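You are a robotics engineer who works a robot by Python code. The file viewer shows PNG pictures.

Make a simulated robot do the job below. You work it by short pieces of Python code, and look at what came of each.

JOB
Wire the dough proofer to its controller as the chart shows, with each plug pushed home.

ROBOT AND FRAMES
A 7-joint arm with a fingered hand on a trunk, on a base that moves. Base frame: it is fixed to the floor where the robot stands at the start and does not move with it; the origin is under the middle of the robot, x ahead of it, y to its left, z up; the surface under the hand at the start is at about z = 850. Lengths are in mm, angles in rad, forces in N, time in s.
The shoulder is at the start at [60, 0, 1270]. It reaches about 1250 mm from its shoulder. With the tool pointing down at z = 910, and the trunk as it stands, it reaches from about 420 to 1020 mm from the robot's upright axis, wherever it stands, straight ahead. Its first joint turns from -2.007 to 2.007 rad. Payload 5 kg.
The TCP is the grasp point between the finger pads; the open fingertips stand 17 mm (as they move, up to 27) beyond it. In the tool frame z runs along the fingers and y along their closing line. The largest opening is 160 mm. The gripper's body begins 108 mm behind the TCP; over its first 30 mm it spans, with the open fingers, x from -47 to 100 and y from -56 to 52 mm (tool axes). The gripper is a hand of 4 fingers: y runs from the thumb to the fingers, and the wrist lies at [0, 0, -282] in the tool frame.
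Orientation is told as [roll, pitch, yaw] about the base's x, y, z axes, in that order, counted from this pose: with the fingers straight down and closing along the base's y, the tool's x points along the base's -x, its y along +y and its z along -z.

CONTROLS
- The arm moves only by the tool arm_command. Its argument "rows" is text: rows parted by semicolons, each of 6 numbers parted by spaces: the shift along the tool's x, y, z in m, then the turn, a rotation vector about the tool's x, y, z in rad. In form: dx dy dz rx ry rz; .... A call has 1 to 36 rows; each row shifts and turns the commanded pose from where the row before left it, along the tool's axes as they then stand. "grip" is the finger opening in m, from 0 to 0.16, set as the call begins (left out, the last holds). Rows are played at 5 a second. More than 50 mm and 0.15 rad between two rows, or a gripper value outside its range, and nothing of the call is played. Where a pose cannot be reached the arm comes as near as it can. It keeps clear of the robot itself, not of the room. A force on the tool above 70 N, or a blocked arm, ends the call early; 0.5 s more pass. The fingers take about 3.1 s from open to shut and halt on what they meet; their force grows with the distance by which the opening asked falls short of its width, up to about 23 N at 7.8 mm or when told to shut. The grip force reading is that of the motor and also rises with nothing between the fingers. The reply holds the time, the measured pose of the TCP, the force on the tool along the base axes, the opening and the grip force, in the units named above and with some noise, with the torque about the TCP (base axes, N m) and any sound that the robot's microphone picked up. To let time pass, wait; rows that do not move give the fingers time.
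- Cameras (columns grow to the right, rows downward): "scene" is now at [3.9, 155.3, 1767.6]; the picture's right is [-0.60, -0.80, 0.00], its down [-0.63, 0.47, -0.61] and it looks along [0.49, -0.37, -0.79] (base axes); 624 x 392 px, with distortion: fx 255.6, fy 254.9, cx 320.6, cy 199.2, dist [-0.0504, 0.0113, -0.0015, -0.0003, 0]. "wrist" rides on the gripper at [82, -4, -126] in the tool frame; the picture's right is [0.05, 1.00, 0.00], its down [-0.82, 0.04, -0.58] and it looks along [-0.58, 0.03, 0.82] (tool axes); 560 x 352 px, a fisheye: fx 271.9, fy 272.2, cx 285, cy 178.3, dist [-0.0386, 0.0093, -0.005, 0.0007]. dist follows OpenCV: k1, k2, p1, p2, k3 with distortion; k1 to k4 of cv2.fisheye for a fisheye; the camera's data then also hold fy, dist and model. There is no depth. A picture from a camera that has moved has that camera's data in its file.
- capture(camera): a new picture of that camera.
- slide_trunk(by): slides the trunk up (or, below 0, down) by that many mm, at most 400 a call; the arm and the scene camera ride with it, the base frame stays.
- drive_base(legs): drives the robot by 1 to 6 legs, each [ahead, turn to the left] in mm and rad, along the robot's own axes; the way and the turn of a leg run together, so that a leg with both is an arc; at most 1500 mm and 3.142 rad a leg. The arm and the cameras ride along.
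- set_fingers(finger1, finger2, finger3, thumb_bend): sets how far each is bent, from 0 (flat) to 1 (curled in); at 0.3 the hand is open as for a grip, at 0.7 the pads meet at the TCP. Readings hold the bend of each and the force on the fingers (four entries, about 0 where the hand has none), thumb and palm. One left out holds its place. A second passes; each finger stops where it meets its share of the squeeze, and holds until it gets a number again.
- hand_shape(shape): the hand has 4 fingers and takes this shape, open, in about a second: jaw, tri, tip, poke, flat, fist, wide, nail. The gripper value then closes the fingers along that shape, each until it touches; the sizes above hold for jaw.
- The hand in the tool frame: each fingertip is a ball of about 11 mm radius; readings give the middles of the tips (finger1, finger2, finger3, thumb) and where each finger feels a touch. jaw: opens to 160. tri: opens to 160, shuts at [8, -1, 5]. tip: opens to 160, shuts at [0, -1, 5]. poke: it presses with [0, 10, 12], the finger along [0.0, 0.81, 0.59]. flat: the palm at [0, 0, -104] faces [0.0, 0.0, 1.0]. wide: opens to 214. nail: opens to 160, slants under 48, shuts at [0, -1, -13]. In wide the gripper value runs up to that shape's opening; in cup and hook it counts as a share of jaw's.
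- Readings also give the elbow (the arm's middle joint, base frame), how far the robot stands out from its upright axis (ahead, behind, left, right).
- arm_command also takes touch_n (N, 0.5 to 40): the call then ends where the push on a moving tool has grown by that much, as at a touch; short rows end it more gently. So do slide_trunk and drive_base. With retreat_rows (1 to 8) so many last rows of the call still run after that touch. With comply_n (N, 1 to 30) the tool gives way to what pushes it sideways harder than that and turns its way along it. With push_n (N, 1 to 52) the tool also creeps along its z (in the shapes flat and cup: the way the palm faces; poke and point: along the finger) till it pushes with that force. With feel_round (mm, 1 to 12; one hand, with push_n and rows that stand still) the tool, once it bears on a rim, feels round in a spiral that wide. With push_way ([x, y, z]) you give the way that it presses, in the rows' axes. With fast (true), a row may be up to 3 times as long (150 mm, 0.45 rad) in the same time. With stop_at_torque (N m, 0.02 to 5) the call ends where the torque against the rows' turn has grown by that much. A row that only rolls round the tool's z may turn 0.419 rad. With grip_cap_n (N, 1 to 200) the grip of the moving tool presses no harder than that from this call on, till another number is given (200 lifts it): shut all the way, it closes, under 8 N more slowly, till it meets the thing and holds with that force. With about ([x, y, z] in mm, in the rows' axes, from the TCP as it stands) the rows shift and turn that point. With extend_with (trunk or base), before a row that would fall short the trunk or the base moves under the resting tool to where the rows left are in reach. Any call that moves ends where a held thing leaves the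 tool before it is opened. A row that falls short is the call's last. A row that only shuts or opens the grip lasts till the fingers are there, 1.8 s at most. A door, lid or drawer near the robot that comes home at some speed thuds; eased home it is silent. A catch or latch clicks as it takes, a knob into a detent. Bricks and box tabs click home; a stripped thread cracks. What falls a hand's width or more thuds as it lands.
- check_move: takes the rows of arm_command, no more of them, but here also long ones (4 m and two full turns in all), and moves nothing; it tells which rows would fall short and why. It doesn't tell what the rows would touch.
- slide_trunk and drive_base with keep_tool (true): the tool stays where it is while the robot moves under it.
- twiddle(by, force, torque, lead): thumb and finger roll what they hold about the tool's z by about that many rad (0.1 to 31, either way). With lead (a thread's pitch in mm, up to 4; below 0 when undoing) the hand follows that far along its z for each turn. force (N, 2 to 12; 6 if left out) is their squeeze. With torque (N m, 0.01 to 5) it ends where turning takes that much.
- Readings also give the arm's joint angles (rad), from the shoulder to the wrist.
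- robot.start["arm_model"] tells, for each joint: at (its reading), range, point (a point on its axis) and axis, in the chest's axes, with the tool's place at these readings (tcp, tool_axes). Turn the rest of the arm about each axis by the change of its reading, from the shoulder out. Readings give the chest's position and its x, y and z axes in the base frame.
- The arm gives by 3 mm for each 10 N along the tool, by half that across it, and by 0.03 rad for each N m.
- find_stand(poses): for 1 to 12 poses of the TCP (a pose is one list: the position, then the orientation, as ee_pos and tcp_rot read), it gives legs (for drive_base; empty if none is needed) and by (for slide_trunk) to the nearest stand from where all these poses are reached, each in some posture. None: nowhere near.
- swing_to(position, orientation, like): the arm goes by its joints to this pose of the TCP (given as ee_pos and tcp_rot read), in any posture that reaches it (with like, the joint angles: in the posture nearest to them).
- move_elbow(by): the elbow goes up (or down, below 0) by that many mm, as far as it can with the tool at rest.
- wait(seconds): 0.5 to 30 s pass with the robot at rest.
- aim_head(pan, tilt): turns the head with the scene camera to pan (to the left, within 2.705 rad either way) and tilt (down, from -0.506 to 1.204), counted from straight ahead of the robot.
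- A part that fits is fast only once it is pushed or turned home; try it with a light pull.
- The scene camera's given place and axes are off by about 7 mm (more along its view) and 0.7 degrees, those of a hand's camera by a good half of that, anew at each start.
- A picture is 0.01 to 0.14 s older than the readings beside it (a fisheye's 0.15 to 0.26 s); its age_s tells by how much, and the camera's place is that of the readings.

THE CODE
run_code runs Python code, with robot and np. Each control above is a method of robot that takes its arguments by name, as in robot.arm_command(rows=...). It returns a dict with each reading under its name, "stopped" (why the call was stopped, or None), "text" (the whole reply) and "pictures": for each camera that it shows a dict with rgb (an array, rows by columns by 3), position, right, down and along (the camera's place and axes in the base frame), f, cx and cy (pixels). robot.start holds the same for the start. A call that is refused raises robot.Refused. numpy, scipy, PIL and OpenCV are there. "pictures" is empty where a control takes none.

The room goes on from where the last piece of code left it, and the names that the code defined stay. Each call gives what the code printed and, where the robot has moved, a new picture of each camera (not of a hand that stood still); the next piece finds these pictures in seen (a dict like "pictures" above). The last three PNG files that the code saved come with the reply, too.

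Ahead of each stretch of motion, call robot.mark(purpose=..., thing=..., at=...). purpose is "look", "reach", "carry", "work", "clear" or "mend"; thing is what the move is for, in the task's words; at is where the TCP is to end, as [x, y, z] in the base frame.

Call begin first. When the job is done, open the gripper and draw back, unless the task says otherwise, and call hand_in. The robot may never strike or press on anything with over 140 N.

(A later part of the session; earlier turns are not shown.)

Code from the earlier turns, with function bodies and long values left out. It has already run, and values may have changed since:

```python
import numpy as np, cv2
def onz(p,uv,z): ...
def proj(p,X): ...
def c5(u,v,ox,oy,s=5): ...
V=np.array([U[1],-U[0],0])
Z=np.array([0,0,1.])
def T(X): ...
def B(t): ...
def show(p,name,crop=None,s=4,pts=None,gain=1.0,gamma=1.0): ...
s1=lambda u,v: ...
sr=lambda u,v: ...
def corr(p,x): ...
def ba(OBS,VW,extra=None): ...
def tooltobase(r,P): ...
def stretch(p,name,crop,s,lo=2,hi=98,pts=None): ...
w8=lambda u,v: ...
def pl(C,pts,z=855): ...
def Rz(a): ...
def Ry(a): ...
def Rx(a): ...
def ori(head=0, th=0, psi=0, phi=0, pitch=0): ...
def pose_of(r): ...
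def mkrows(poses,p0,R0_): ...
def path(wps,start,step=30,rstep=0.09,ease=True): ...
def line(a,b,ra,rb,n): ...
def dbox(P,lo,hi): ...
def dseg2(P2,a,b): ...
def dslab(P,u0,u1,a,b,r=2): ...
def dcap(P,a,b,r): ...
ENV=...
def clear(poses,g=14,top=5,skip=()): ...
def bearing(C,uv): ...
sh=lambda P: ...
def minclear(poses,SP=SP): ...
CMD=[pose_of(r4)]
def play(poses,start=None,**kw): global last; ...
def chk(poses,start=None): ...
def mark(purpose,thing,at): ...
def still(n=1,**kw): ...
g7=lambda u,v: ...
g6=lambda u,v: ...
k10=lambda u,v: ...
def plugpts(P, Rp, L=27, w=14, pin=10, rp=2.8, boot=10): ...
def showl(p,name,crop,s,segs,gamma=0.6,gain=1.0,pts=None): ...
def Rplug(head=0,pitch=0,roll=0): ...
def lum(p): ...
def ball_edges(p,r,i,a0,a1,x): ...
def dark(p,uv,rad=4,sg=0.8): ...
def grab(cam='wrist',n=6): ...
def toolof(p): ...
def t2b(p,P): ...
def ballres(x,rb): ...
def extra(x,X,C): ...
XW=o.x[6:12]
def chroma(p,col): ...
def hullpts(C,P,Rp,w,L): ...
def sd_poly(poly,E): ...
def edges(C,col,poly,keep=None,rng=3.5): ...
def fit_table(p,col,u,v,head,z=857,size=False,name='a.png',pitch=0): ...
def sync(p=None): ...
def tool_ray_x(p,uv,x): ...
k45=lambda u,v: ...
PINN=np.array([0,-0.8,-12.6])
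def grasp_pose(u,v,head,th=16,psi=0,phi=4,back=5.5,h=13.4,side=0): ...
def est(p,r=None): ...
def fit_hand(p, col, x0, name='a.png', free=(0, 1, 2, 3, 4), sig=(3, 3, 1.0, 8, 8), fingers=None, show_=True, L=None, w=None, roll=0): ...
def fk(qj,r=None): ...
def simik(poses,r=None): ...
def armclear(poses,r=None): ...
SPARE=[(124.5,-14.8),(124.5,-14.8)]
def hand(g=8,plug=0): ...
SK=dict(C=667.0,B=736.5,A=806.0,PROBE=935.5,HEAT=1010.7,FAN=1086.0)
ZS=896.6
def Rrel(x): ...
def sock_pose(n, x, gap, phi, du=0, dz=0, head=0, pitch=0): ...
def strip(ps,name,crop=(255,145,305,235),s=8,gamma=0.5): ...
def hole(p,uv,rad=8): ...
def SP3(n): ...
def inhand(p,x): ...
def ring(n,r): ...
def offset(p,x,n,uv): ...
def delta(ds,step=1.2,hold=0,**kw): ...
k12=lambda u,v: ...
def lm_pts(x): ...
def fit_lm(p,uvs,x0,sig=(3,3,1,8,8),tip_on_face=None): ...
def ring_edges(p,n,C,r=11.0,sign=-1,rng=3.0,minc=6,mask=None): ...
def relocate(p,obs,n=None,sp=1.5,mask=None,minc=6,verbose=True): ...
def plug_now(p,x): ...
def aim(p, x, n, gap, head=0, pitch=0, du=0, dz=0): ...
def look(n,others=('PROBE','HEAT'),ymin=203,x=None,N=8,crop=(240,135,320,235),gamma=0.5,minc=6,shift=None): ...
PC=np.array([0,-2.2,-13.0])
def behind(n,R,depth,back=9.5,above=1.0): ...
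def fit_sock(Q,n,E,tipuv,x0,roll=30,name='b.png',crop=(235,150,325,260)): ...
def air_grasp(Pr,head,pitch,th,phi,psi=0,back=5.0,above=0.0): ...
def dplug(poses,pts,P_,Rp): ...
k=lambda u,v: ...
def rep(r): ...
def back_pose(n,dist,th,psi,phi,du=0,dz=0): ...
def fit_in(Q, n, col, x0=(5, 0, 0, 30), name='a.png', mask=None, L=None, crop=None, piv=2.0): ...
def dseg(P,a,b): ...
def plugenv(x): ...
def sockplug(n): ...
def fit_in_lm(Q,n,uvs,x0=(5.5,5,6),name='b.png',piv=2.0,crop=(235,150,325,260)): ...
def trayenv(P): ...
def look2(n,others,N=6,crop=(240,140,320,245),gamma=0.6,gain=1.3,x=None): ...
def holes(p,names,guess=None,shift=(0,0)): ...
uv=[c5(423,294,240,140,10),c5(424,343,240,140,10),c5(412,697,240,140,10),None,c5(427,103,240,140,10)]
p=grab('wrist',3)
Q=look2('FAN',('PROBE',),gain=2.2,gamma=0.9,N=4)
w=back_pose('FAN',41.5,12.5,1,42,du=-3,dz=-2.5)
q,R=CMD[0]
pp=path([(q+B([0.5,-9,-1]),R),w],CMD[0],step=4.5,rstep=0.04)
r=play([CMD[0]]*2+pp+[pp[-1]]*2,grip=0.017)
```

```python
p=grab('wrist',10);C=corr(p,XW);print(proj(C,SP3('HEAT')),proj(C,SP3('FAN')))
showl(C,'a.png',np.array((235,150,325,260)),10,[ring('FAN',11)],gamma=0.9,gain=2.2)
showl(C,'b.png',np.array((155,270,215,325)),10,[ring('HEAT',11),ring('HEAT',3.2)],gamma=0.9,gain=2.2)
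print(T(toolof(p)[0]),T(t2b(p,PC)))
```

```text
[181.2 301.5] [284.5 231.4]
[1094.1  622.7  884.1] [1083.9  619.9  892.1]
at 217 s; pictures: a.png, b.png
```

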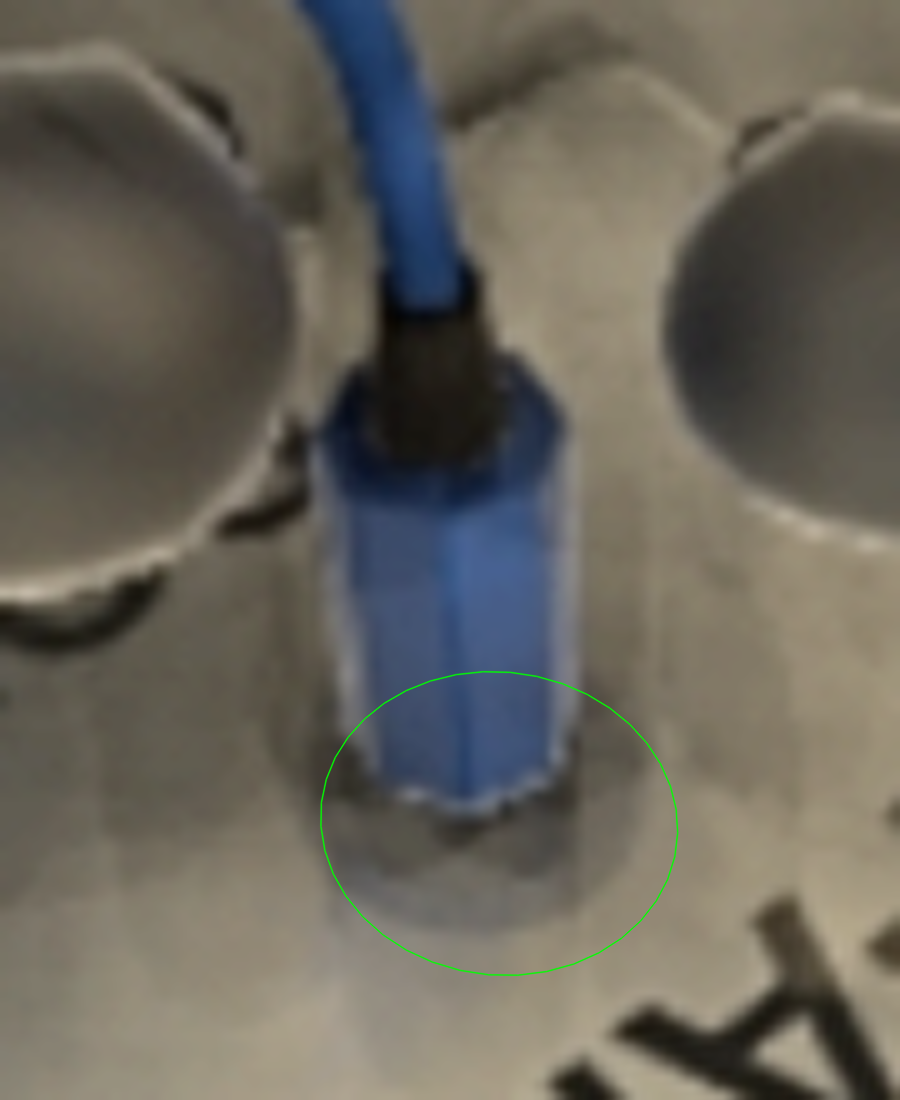

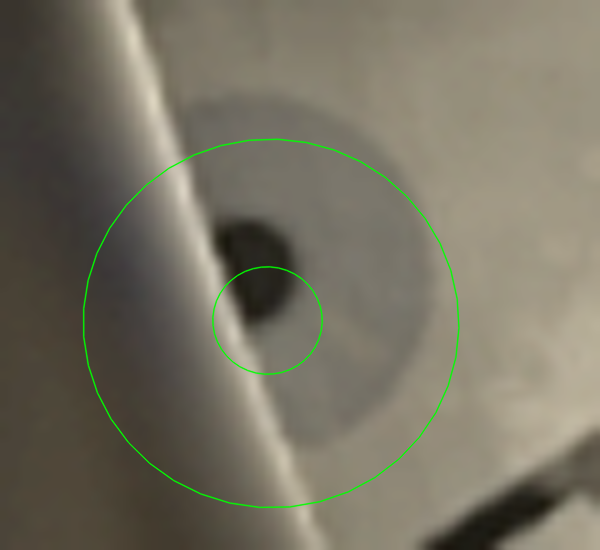

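```python
ob={'HEAT':(np.array(c5(240,271,155,270,10)),0.4),'FAN':(proj(C,SP3('FAN'))+[-3.0,-4.3],0.6)}
Q=relocate(p,ob,None,sp=2.0)
uv=[c5(440,470,235,150,10),c5(445,512,235,150,10),c5(466,805,235,150,10),c5(428,313,235,150,10)]
xs,P_,Rp=fit_in_lm(Q,'FAN',uv);print('rear',T(P_),'boot 8.5',T(P_-8.5*Rp[:,0]),'PC',T(t2b(Q,PC)))
q,R=toolof(Q);print('boot in tool',(P_-8.5*Rp[:,0]-q)@R)
```

```text
reloc [-0.3  0.6  3. ] [ 0.1 -0.4 -0.2] res [-0.1 -0.1  0.2  0.3] ring n 0 mean 0.00 rms 0.00
gap,head,pitch [5.34, 0.95, 7.79] +- [0.9 0.9 1.1] res [ 0.1 -0.  -0.4 -0.1 -0.3  0.   0.3  0.1]
rear [1085.5  632.6  892.1] boot 8.5 [1085.3  624.1  891. ] PC [1083.6  620.6  895.1]
boot in tool [-2.5 -3.8 -8.1]
at 217 s; pictures: b.png
```

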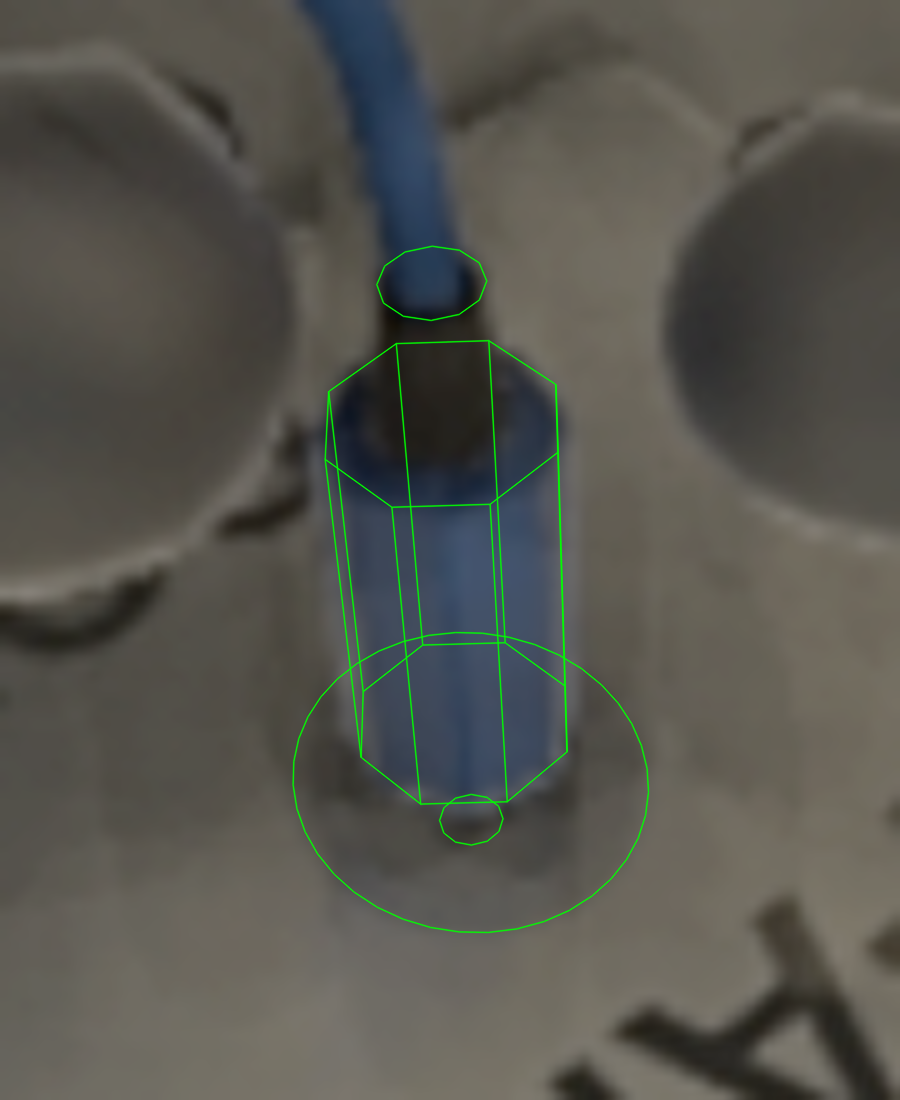

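```python
CMD[0]=toolof(Q)
r=delta([[2.6,2.3,-3.2]],step=2.2);
r=still(4,grip=0.0,grip_cap_n=200);rep(r)
q,R=CMD[0];mid=T(q+R@np.array([0,-3.0,-13.2]));d=np.array([SK['FAN'],0,ZS])-mid;d[1]=0;print(mid,d)
mark('work','blue plug home into socket FAN',T(q)+d+[0,11,0])
r=delta([0.8*d+[0,1.8,0],d+[0,4.5,0],d+[0,11.5,0]],step=1.7,hold=3,touch_n=22);rep(r)
p=grab('wrist',6);show(p,'w.png',(235,150,325,260),9,gamma=0.9,gain=2.2)
```

```text
t 217.7 stop None | T [1095.8  625.2  882.1] err [-0.6 -0.4 -1.9] [0.  0.1 0. ] | F [-0.3 -0.1 -0.1] M [19.1 11.6  0. ] gap 16.7 gf 0.1 [0.0, 0.0, 0.0, 0.0, 0.0, 0.0] {}
t 220.0 stop None | T [1095.7  625.2  882.2] err [-0.7 -0.5 -1.8] [-0.   0.1  0. ] | F [ 0.2 -1.1  0.2] M [-46.7 -17.8  20. ] gap 1.1 gf 9.9 [0.0, 9.2, 0.0, 0.0, 8.5, 0.0] {'touch': [None, [-2.2, 1.9, -12.4], None, [0.4, -4.2, -14.3]]}
meanF [ 0.1 -0.4 -0.1] bend [0.23, 0.75, 0.24, 0.86] tips [0.3, 9.6, -11.6] [-0.3, -15.8, -13.7] []
[1085.5  622.9  891.5] [0.5 0.  5.1]
t 222.5 stop None | T [1096.3  632.7  886.5] err [-0.6 -4.4 -2.6] [ 0.1 -0.  -0.1] | F [ -0.5 -11.4  -3. ] M [ -99.7   -8.  -160. ] gap 0.4 gf 23.8 [0.1, 17.5, 0.1, 0.0, 21.6, 0.0] {'touch': [None, [-0.7, 1.8, -13.8], None, [-1.1, -5.1, -14.3]]}
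meanF [ -0.5 -10.9  -2.3] bend [0.23, 0.75, 0.27, 0.86] tips [0.3, 9.6, -11.6] [0.3, -13.7, -14.5] ['heard: snap']
at 223 s; pictures: scene, wrist, w.png
```

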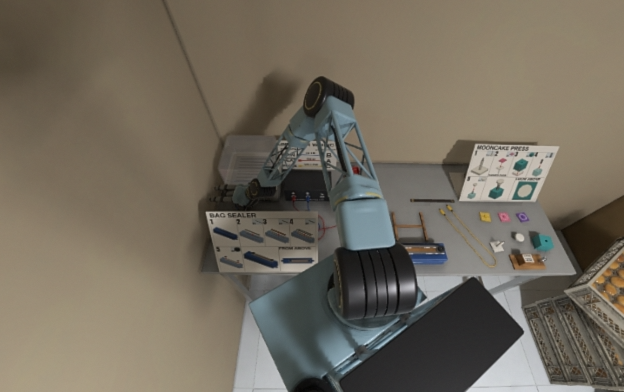

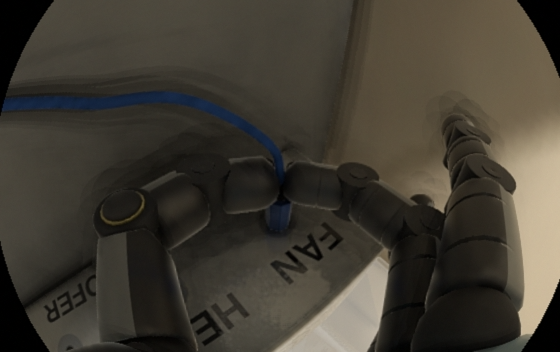

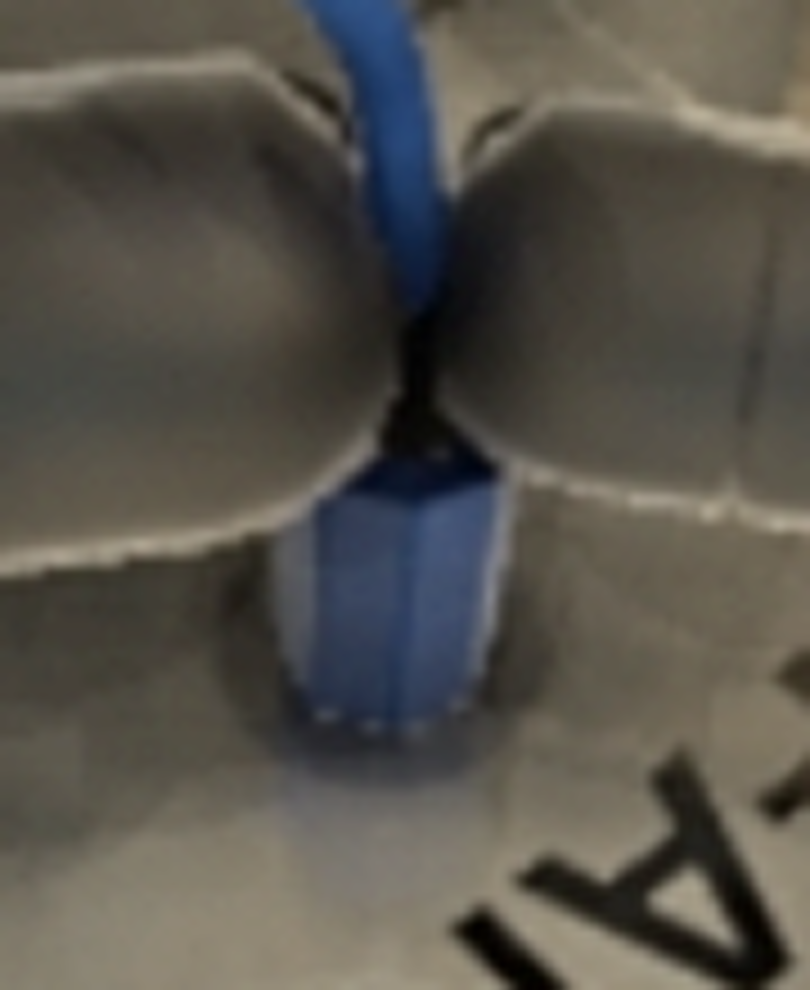

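```python
r=delta([[0,-8.0,-1.0]],step=2.0,hold=3);rep(r)
p=grab('wrist',4);show(p,'w.png',(235,150,325,260),6,gamma=0.9,gain=2.2)
SPARE[:]=[(126,-16),(126,-16)];ENV['pF']=sockplug('FAN')
q0,R0_=CMD[0]
w1=(q0+1.0*V,R0_)
w2=(q0-30*R0_[:,2]-3*V,R0_)
w3=(B([980,605,950]),ori(0,12,0,28))
w4=(B([760,595,965]),ori(-5,9,0,10))
w5=(B([540,590,975]),ori(-30,6,0,6))
pp=path([w2,w3,w4,w5],w1,step=34,rstep=0.09)
print(len(pp),clear([w1]+pp,15,7));print(armclear(pp))
```

```text
t 224.5 stop None | T [1096.3  631.2  885.7] err [-0.6  2.  -2.4] [-0.   0.1  0. ] | F [-0.1  3.4 -0.4] M [ 46.7  17.8 -10. ] gap 0.0 gf 22.8 [0.0, 15.5, 0.0, 0.1, 17.5, 0.0] {'touch': [None, [-0.2, 2.4, -14.4], None, [-1.2, -3.9, -14.5]]}
meanF [-0.5  2.5 -0.7] bend [0.27, 0.75, 0.27, 0.86] tips [0.3, 9.6, -11.6] [-0.1, -14.5, -14.1] []
20 ['f1/wallL 1@0', 'th/pF 3@0', 'f2/pF 5@0', 'th/table 7@0', 'f3/wallL 9@0', 'palm/prf 11@0', 'f3/hood 21@0']
([('card', (42, 2)), ('hood', (51, 0)), ('lever', (55, 18))], [0.74, 0.92, 0.06, 2.27, -0.05, -0.19, -1.14], array([ 509.6,  526.4, 1715.5]))
at 225 s; pictures: scene, wrist, w.png
```

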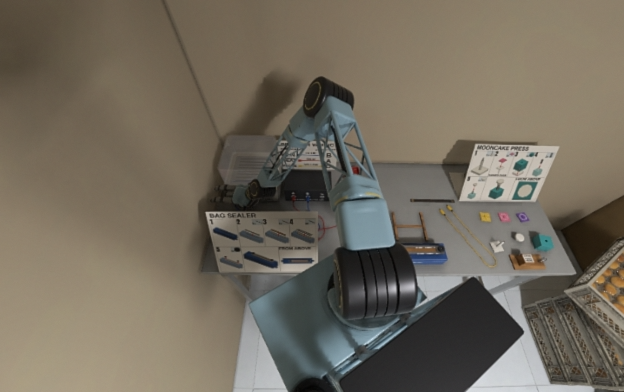

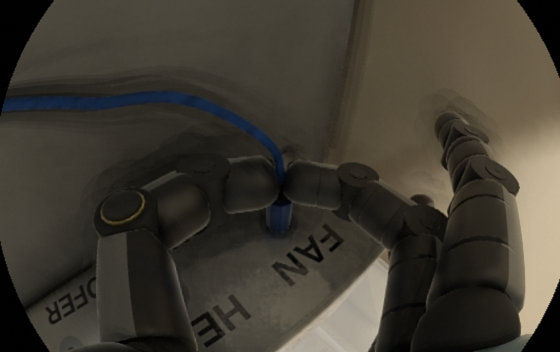

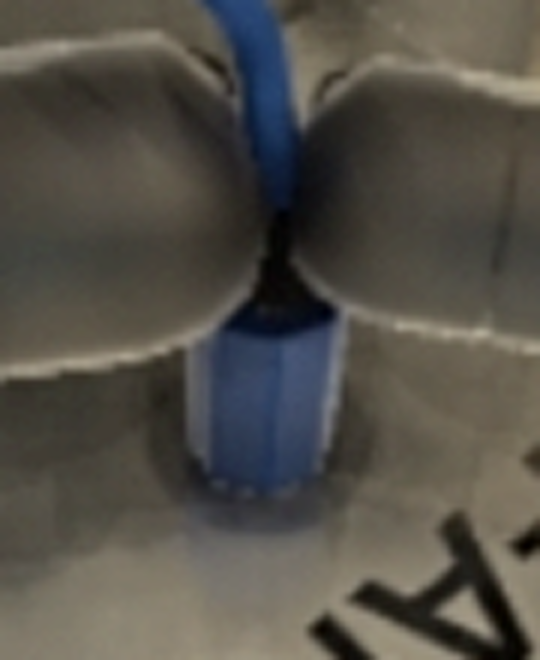

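```python
mark('clear','blue plug in socket FAN',T(w2[0]))
r=play([w1]*2+pp[:2],grip=0.018)
mark('reach','second red plug',[450,580,850])
r=play(pp[2:]+[pp[-1]]*2);rep(r)
p=grab('wrist',8);show(p,'w.png',None,3,gamma=0.7)
ps=grab('scene',8); show(ps,'s.png',(200,130,460,290),6,gamma=0.8)
```

```text
t 225.8 stop None | T [1075.4  619.6  909.1] err [ 0.1  0.4 -2. ] [-0.1 -0.1  0. ] | F [-0.8  0.4 -0.4] M [  8.5  -5.3 -10. ] gap 18.9 gf 0.2 [0.0, 0.0, 0.1, 0.1, 0.1, 0.0] {}
t 230.0 stop None | T [538.6 592.7 974.6] err [-1.4  2.7 -0.4] [-0.2  0.1  0.2] | F [-0.6 -0.1  0.8] M [ 13.8   3.1 -20. ] gap 18.9 gf 0.1 [0.0, 0.1, 0.0, 0.1, 0.0, 0.1] {}
meanF [-0.3 -0.2 -0.3] bend [0.01, 0.71, 0.01, 0.56] tips [-0.1, 19.9, -11.9] [0.6, -21.5, -14.6] []
at 230 s; pictures: scene, wrist, w.png, s.png
```

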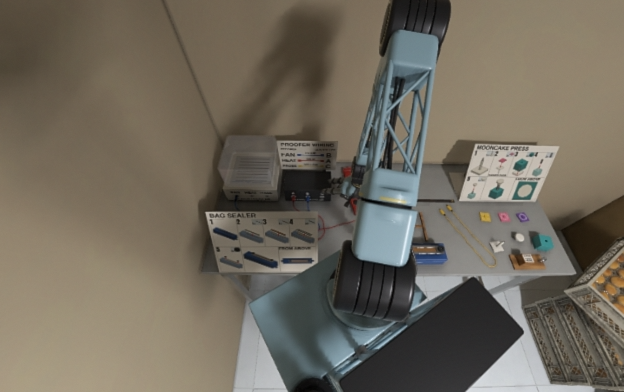

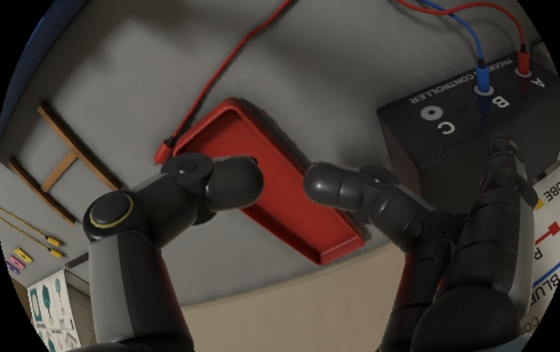

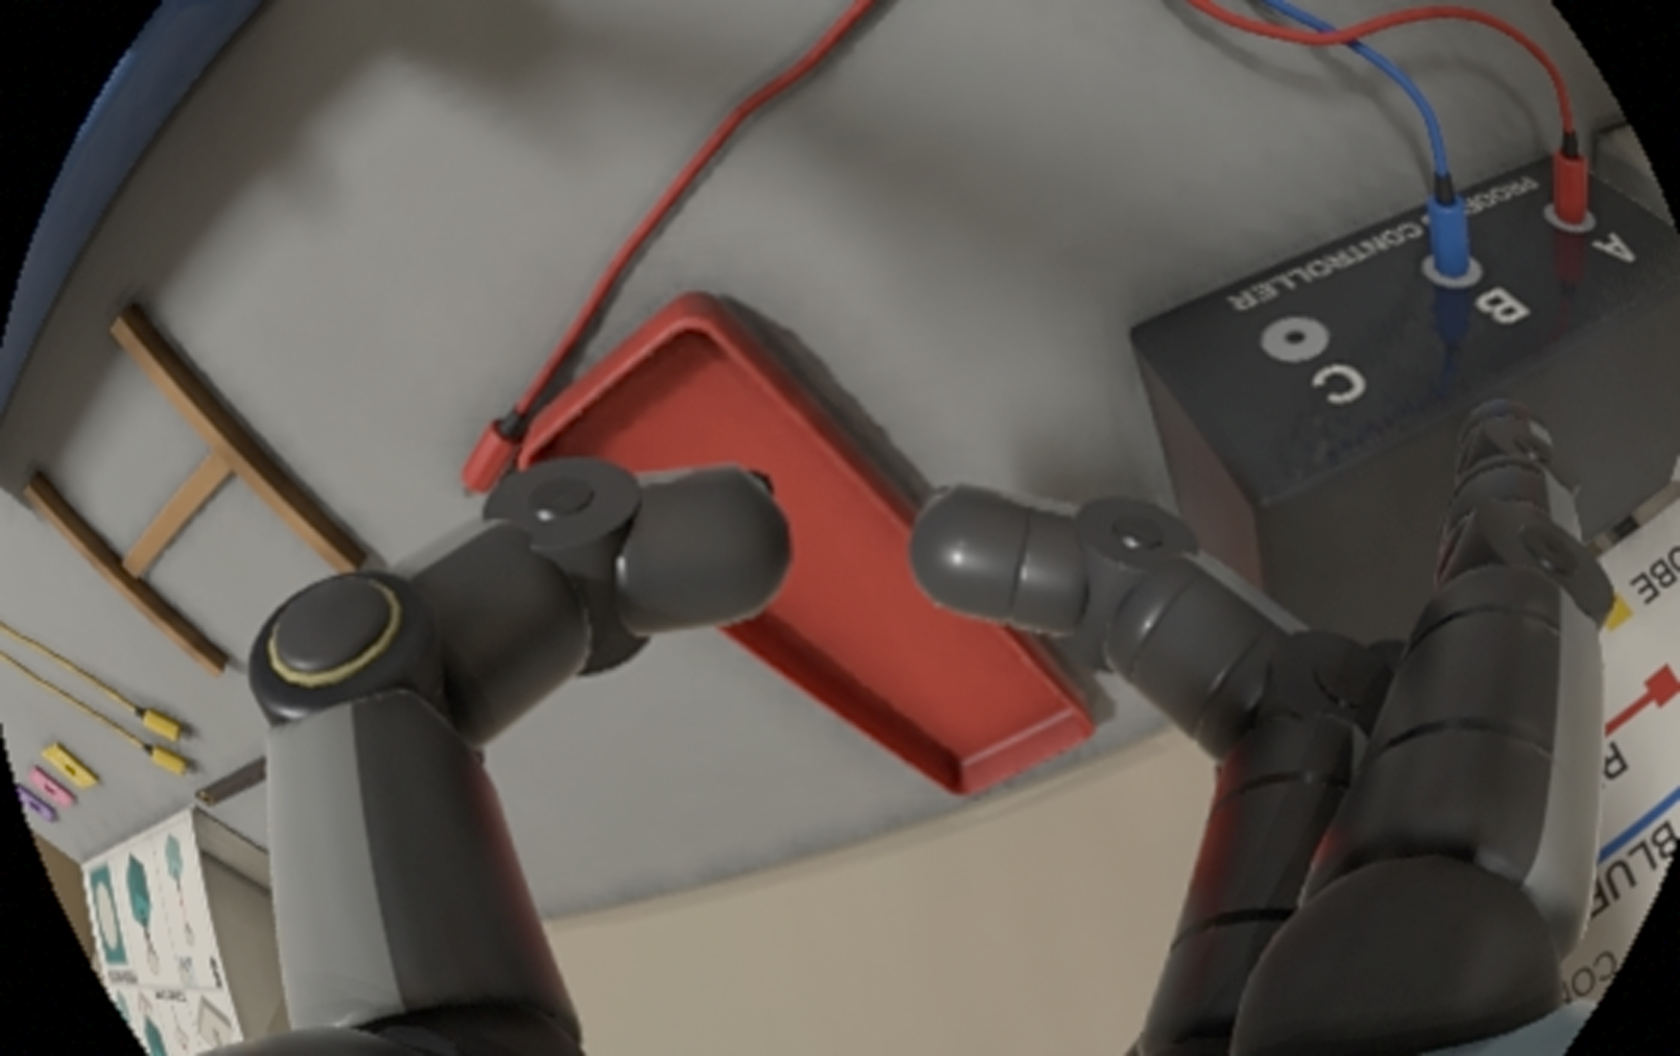

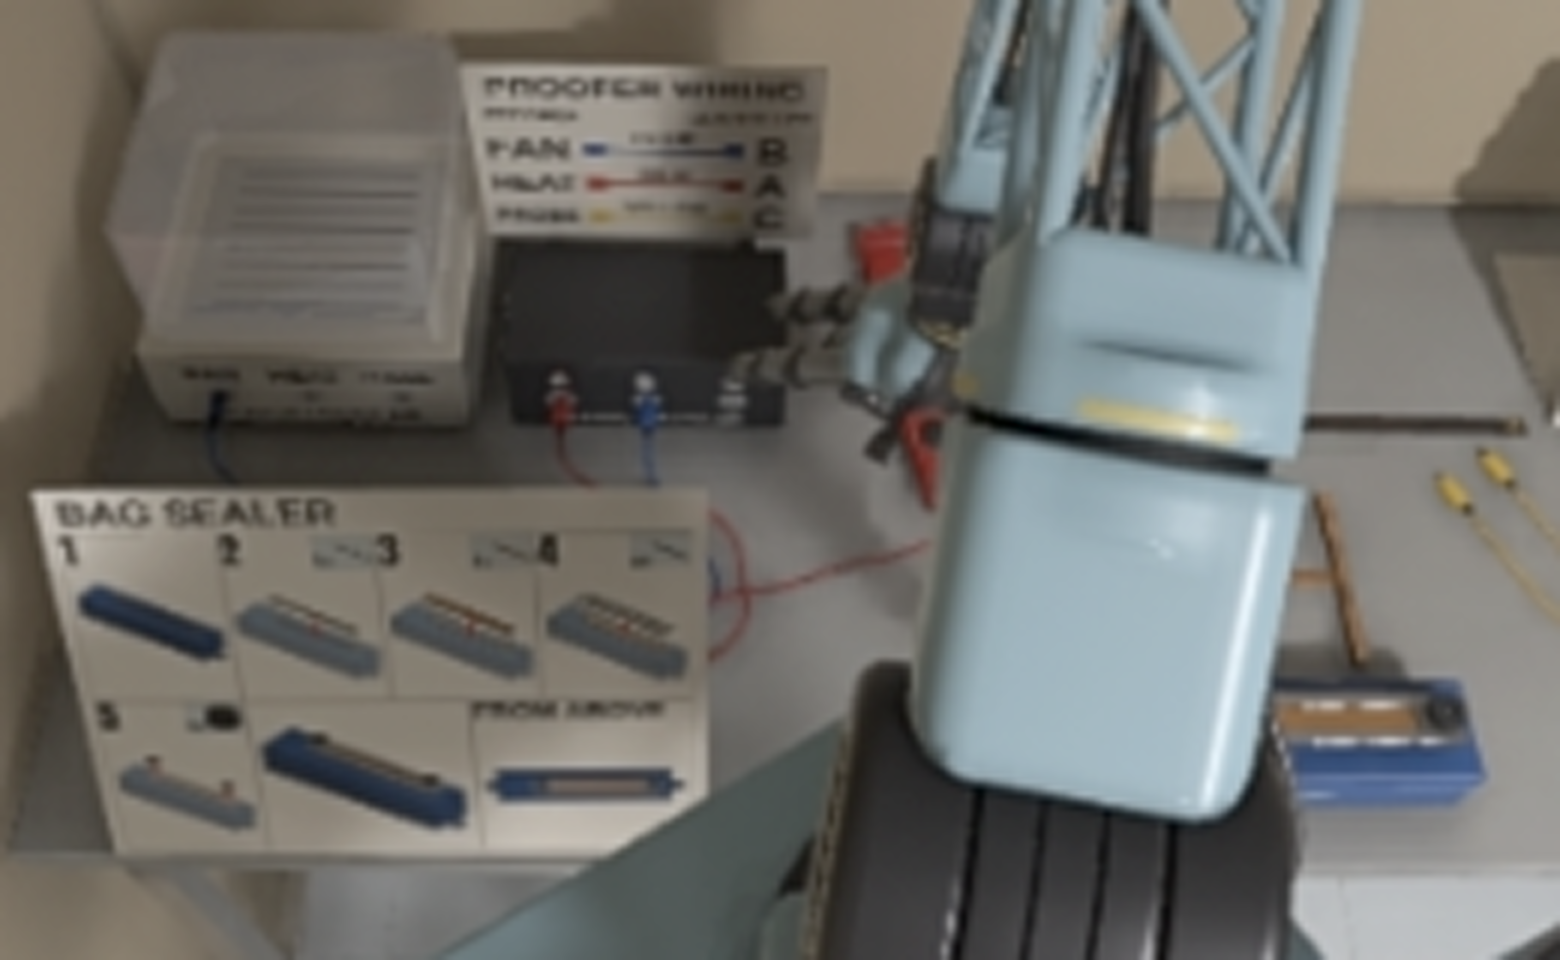

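```python
C=corr(p,XW)
def P3(x,y,z): return T(onz(C,(np.array([x,y],float)+.5)/3-.5,z)).round(1)
print('rear',P3(505,432,857),'front',P3(476,480,857),'boot end',P3(522,410,857))
for xy in ((560,350),(620,262),(740,110),(865,3)): print('cable',P3(*xy,853))
print('rim',P3(522,462,877),P3(698,318,877),P3(1092,728,877),P3(960,793,877))
print('bottom',P3(692,295,851),P3(530,425,851))
print('H',P3(130,305,851),P3(112,325,868),P3(362,565,868))
c=P3(505,432,857);xr1=fit_table(p,'red',c[0],c[1],-68,name='a.png')
```

```text
rear [418.9 590.5 857. ] front [395.3 599.9 857. ] boot end [430.  587.1 857. ]
cable [453.4 577.8 853. ]
cable [487.7 563.5 853. ]
cable [542.5 541.6 853. ]
cable [587.4 529.8 853. ]
rim [429.3 594.9 877. ] [505.2 583.6 877. ] [549.3 856.  877. ] [472.6 870.  877. ]
bottom [499.8 585.8 851. ] [424.8 595.7 851. ]
H [317.4 452.9 851. ] [320.9 454.7 868. ] [331.5 598.  868. ]
fit [419.39, 589.12, -66.15, 12.3, 25.7] n 30 rms 0.61
at 230 s; pictures: a.png
```

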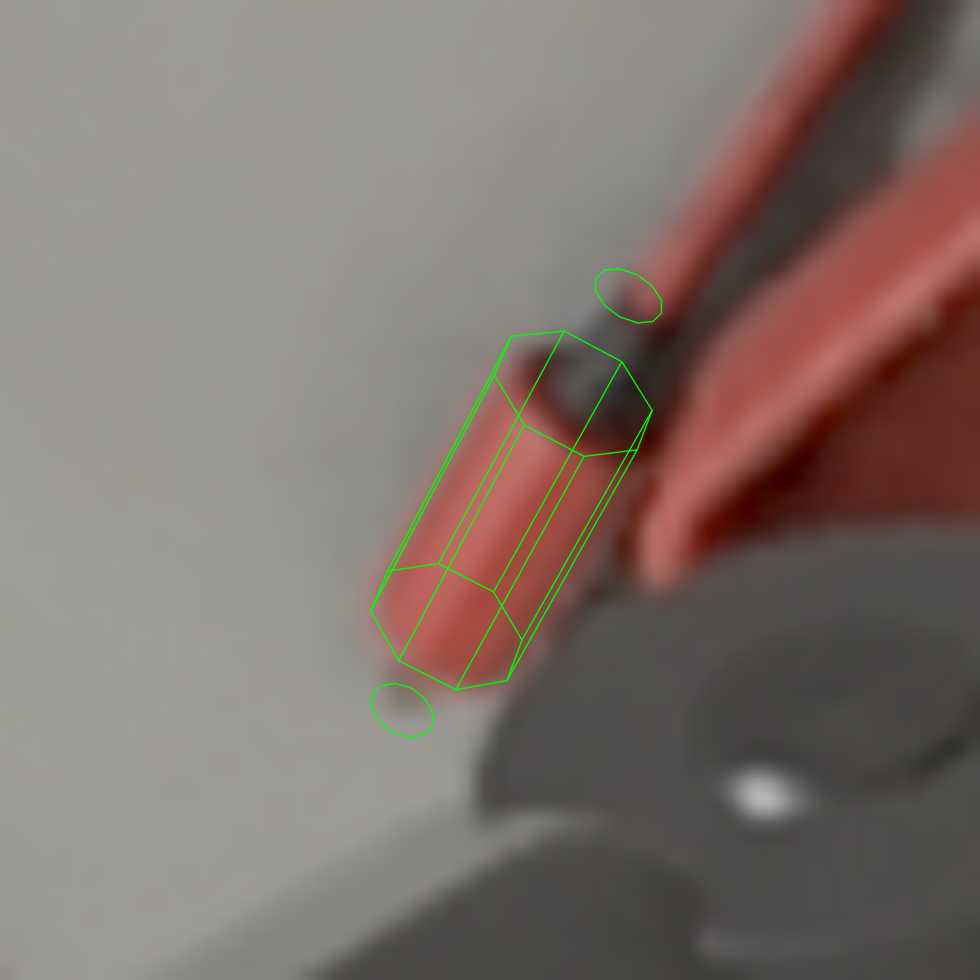

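```python
a,b=np.array([427.,594,877]),np.array([473.,873,877])
def trayenv(P):
    d=(b_-a_)[:2]/np.linalg.norm((b_-a_)[:2]);n=np.array([d[1],-d[0]]);s=(P[:,:2]-a_[:2])@d;t=(P[:,:2]-a_[:2])@n
    return dbox(np.c_[t,s,P[:,2]],(0,0,850),(80,284,877))
a_,b_=a.copy(),b.copy();ENV['tray']=trayenv
ENV['rail']=lambda P:dseg(P,np.array([319.,455,859]),np.array([328.,600,859]))-11
SPARE[:]=[(124,-14),(124,-14)]
g1=grasp_pose(xr1[0],xr1[1],xr1[2],4,-27,3,15.5,14.5)
print(clear([g1],22,6))
hov=(g1[0]+42*Z,g1[1])
CMD[0]=toolof(p)
pp=path([(B([440,592,935]),ori(-72,5,0,4)),hov],CMD[0],step=25,rstep=0.12)
print(len(pp),clear(pp,22,5));print(armclear(pp+[g1]));chk(pp+[g1])
gt=grasp_pose(394,560,-90,6,0,2.5,4.5,12);print(clear([gt],18,6),armclear(pp+[g1,gt]))
```

```text
['th/table 3@0', 'f2/table 4@0', 'f1/tray 6@0', 'f1/table 9@0', 'f3/table 12@0', 'f2/tray 15@0']
12 ['f2/tray 29@11', 'f1/tray 30@11', 'f1/ctrl 30@2', 'th/tray 31@11', 'f3/ctrl 41@0']
([('lever', (55, 0)), ('card', (165, 0)), ('chart', (201, 0))], [0.91, 1.19, 0.01, 2.0, 0.43, -0.11, -0.71], array([ 421.2,  558.8, 1596. ]))
every row is in reach
fingertips at the last pose, as now bent (base frame): [[840.0, -25.0, 872.0], [738.0, 11.0, 866.0], [806.0, -74.0, 875.0], [703.0, 36.0, 866.0]]
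['th/table 0@0', 'f2/table 1@0', 'f1/table 5@0', 'f1/tray 7@0', 'f3/table 11@0', 'f2/tray 25@0'] ([('lever', (55, 0)), ('card', (165, 0)), ('chart', (201, 0))], [0.91, 1.19, -0.01, 2.06, 0.39, -0.21, -0.74], array([ 417.2,  558.3, 1593. ]))
at 230 s; pictures: scene, wrist
```

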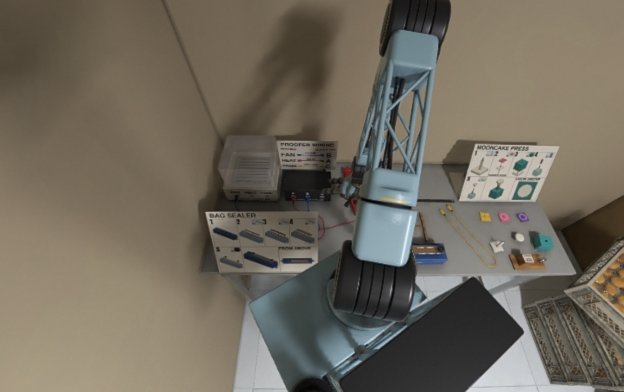

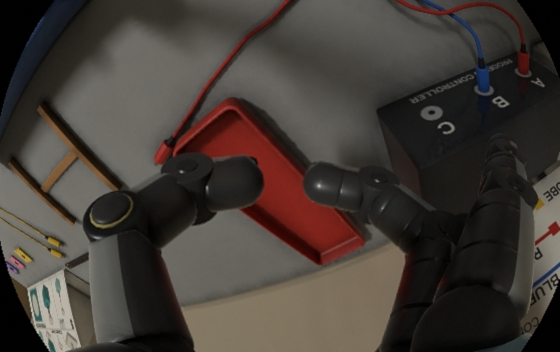

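```python
mark('reach','second red plug',T(g1[0]))
r=play(pp+[pp[-1]]*2,grip=0.022);rep(r)
p=grab('wrist',8);show(p,'w.png',None,3,gamma=0.7)
x=fit_table(p,'red',*xr1[:3],name='a.png')
```

```text
t 233.0 stop None | T [404.5 599.5 894.3] err [-0.4  2.7 -0.5] [-0.  -0.2  0.2] | F [0.1 0.  0.1] M [-19.1 -11.6 -20. ] gap 21.6 gf 0.0 [0.1, 0.0, 0.0, 0.1, 0.0, 0.0] {}
meanF [ 0.1  0.5 -0.1] bend [0.01, 0.7, 0.01, 0.55] tips [-0.1, 21.7, -11.5] [0.2, -23.8, -13.7] []
fit [423.48, 590.7, -68.18, 12.3, 25.7] n 56 rms 0.38
at 233 s; pictures: scene, wrist, w.png, a.png
```

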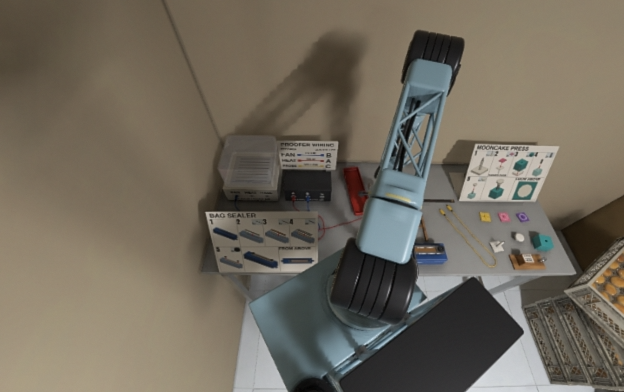

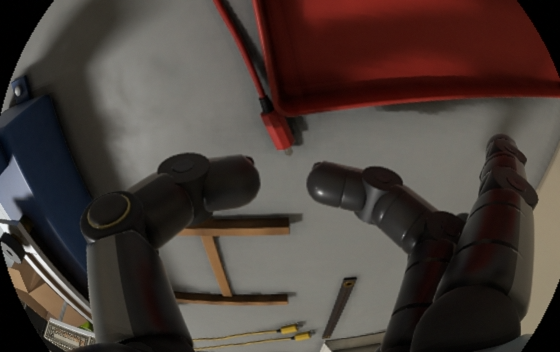

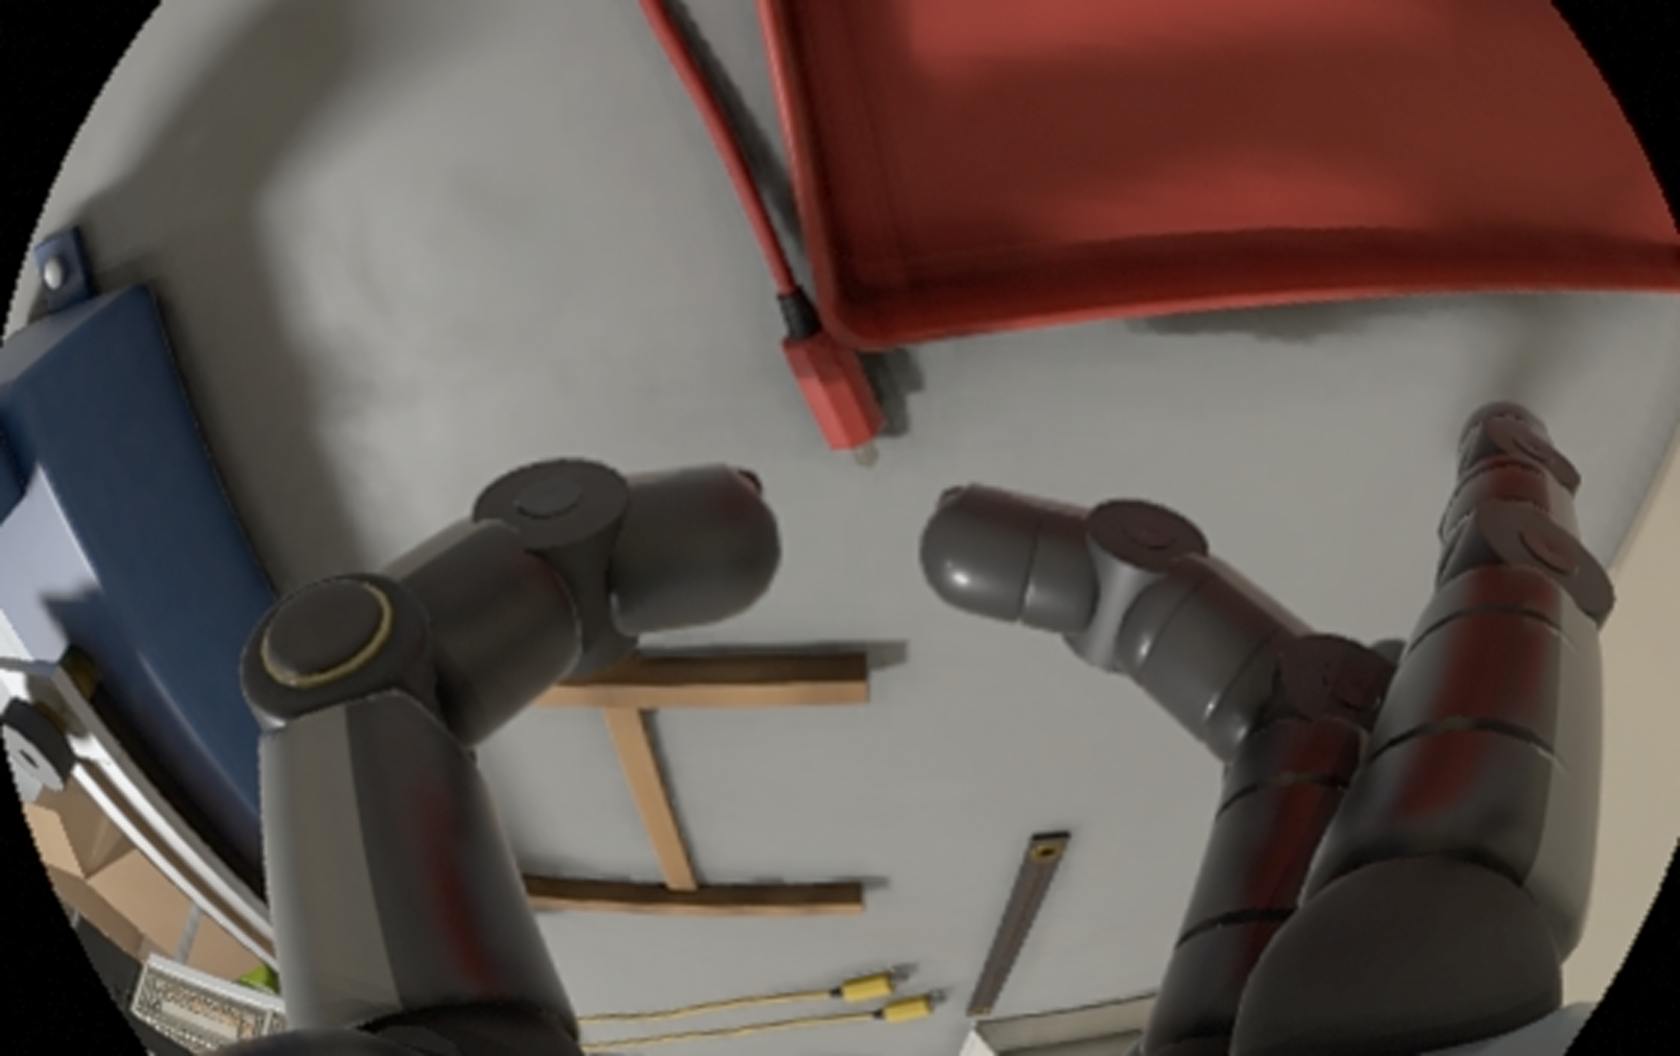

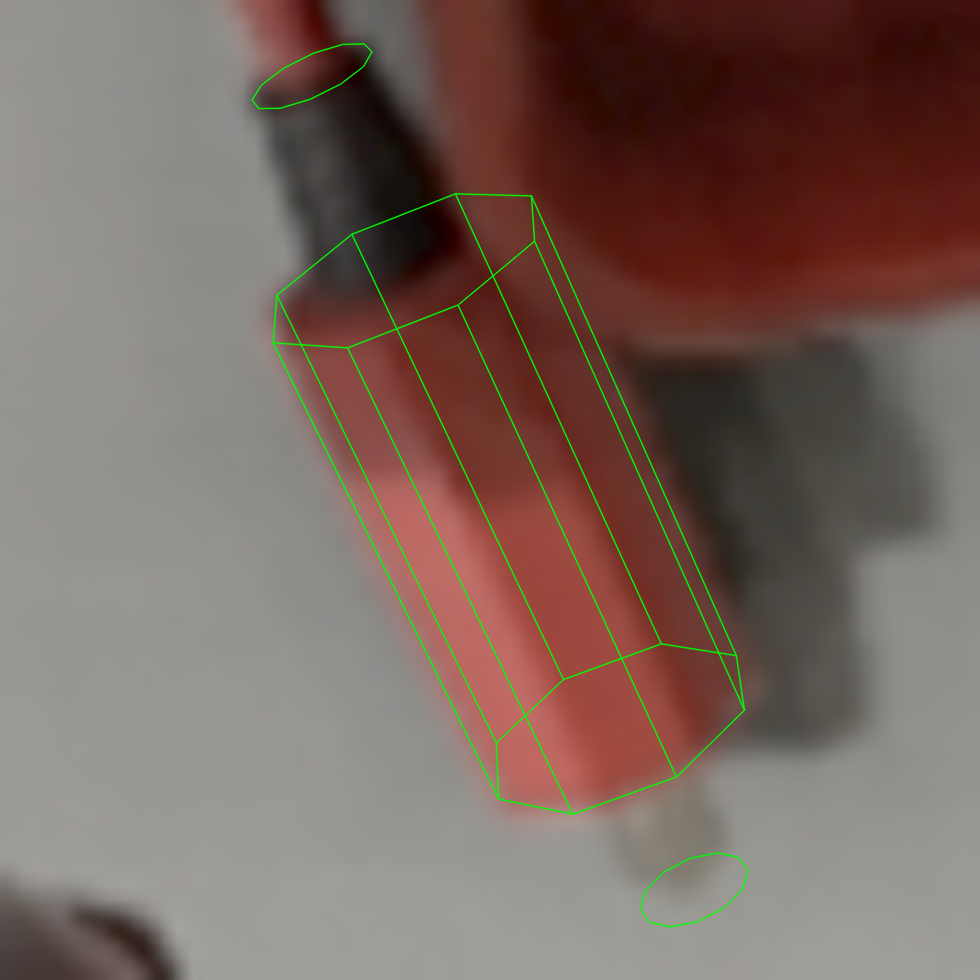

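```python
C=corr(p,XW);xr1=x.copy()
print('rim',P3(875,350,877),P3(1130,318,877),P3(1400,296,877),P3(1670,292,877),P3(818,300,877),P3(765,20,877))
r0,r1_=P3(900,347,877),P3(1670,292,877);dd=(r1_-r0)/np.linalg.norm(r1_-r0);a_=r0-dd*((r0[1]-P3(825,325,877)[1]));b_=a_+284*dd;print(a_,b_)
g1=grasp_pose(xr1[0],xr1[1],xr1[2],4,-27,3,16,14.5)
print(clear([g1],22,6))
CMD[0]=toolof(p)
pp=path([(g1[0]+22*Z,g1[1]),(g1[0]+8*Z,g1[1])],CMD[0],step=10,rstep=0.06,ease=False)
r=play(pp+path([g1],pp[-1],step=3,ease=False)+[g1]*2,touch_n=2.0);rep(r)
p=grab('wrist',6);x=fit_table(p,'red',*xr1[:3],name='a.png');show(p,'w.png',(180,100,560,280),4,gamma=0.7)
print(T(t2b(p,PINN)),T(g1[0]+g1[1]@PINN))
```

```text
rim [428.7 602.8 877. ] [436.2 650.5 877. ] [447.2 714.9 877. ] [467.9 834.  877. ] [438.7 592.7 877. ] [488.5 584.9 877. ]
[427. 594. 877.] [474.7 874.  877. ]
['th/table 3@0', 'f2/table 4@0', 'f1/tray 8@0', 'f1/table 9@0', 'f3/table 12@0', 'f2/tray 13@0']
t 235.4 stop None | T [406.7 598.  852.9] err [-1.6  0.   0.1] [ 0.2  0.2 -0. ] | F [ 0.2  1.1 -0.3] M [-28.5  29.8 -10. ] gap 21.6 gf 0.0 [0.1, 0.0, 0.1, 0.1, 0.0, 0.1] {}
meanF [ 0.2 -0.2 -0.1] bend [0.01, 0.7, 0.01, 0.55] tips [-0.1, 21.7, -11.5] [0.2, -23.8, -13.7] []
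fit [422.65, 590.32, -68.61, 12.3, 25.7] n 65 rms 0.35
[407.3 595.3 865.4] [409.  596.7 865.3]
at 235 s; pictures: scene, wrist, a.png, w.png
```

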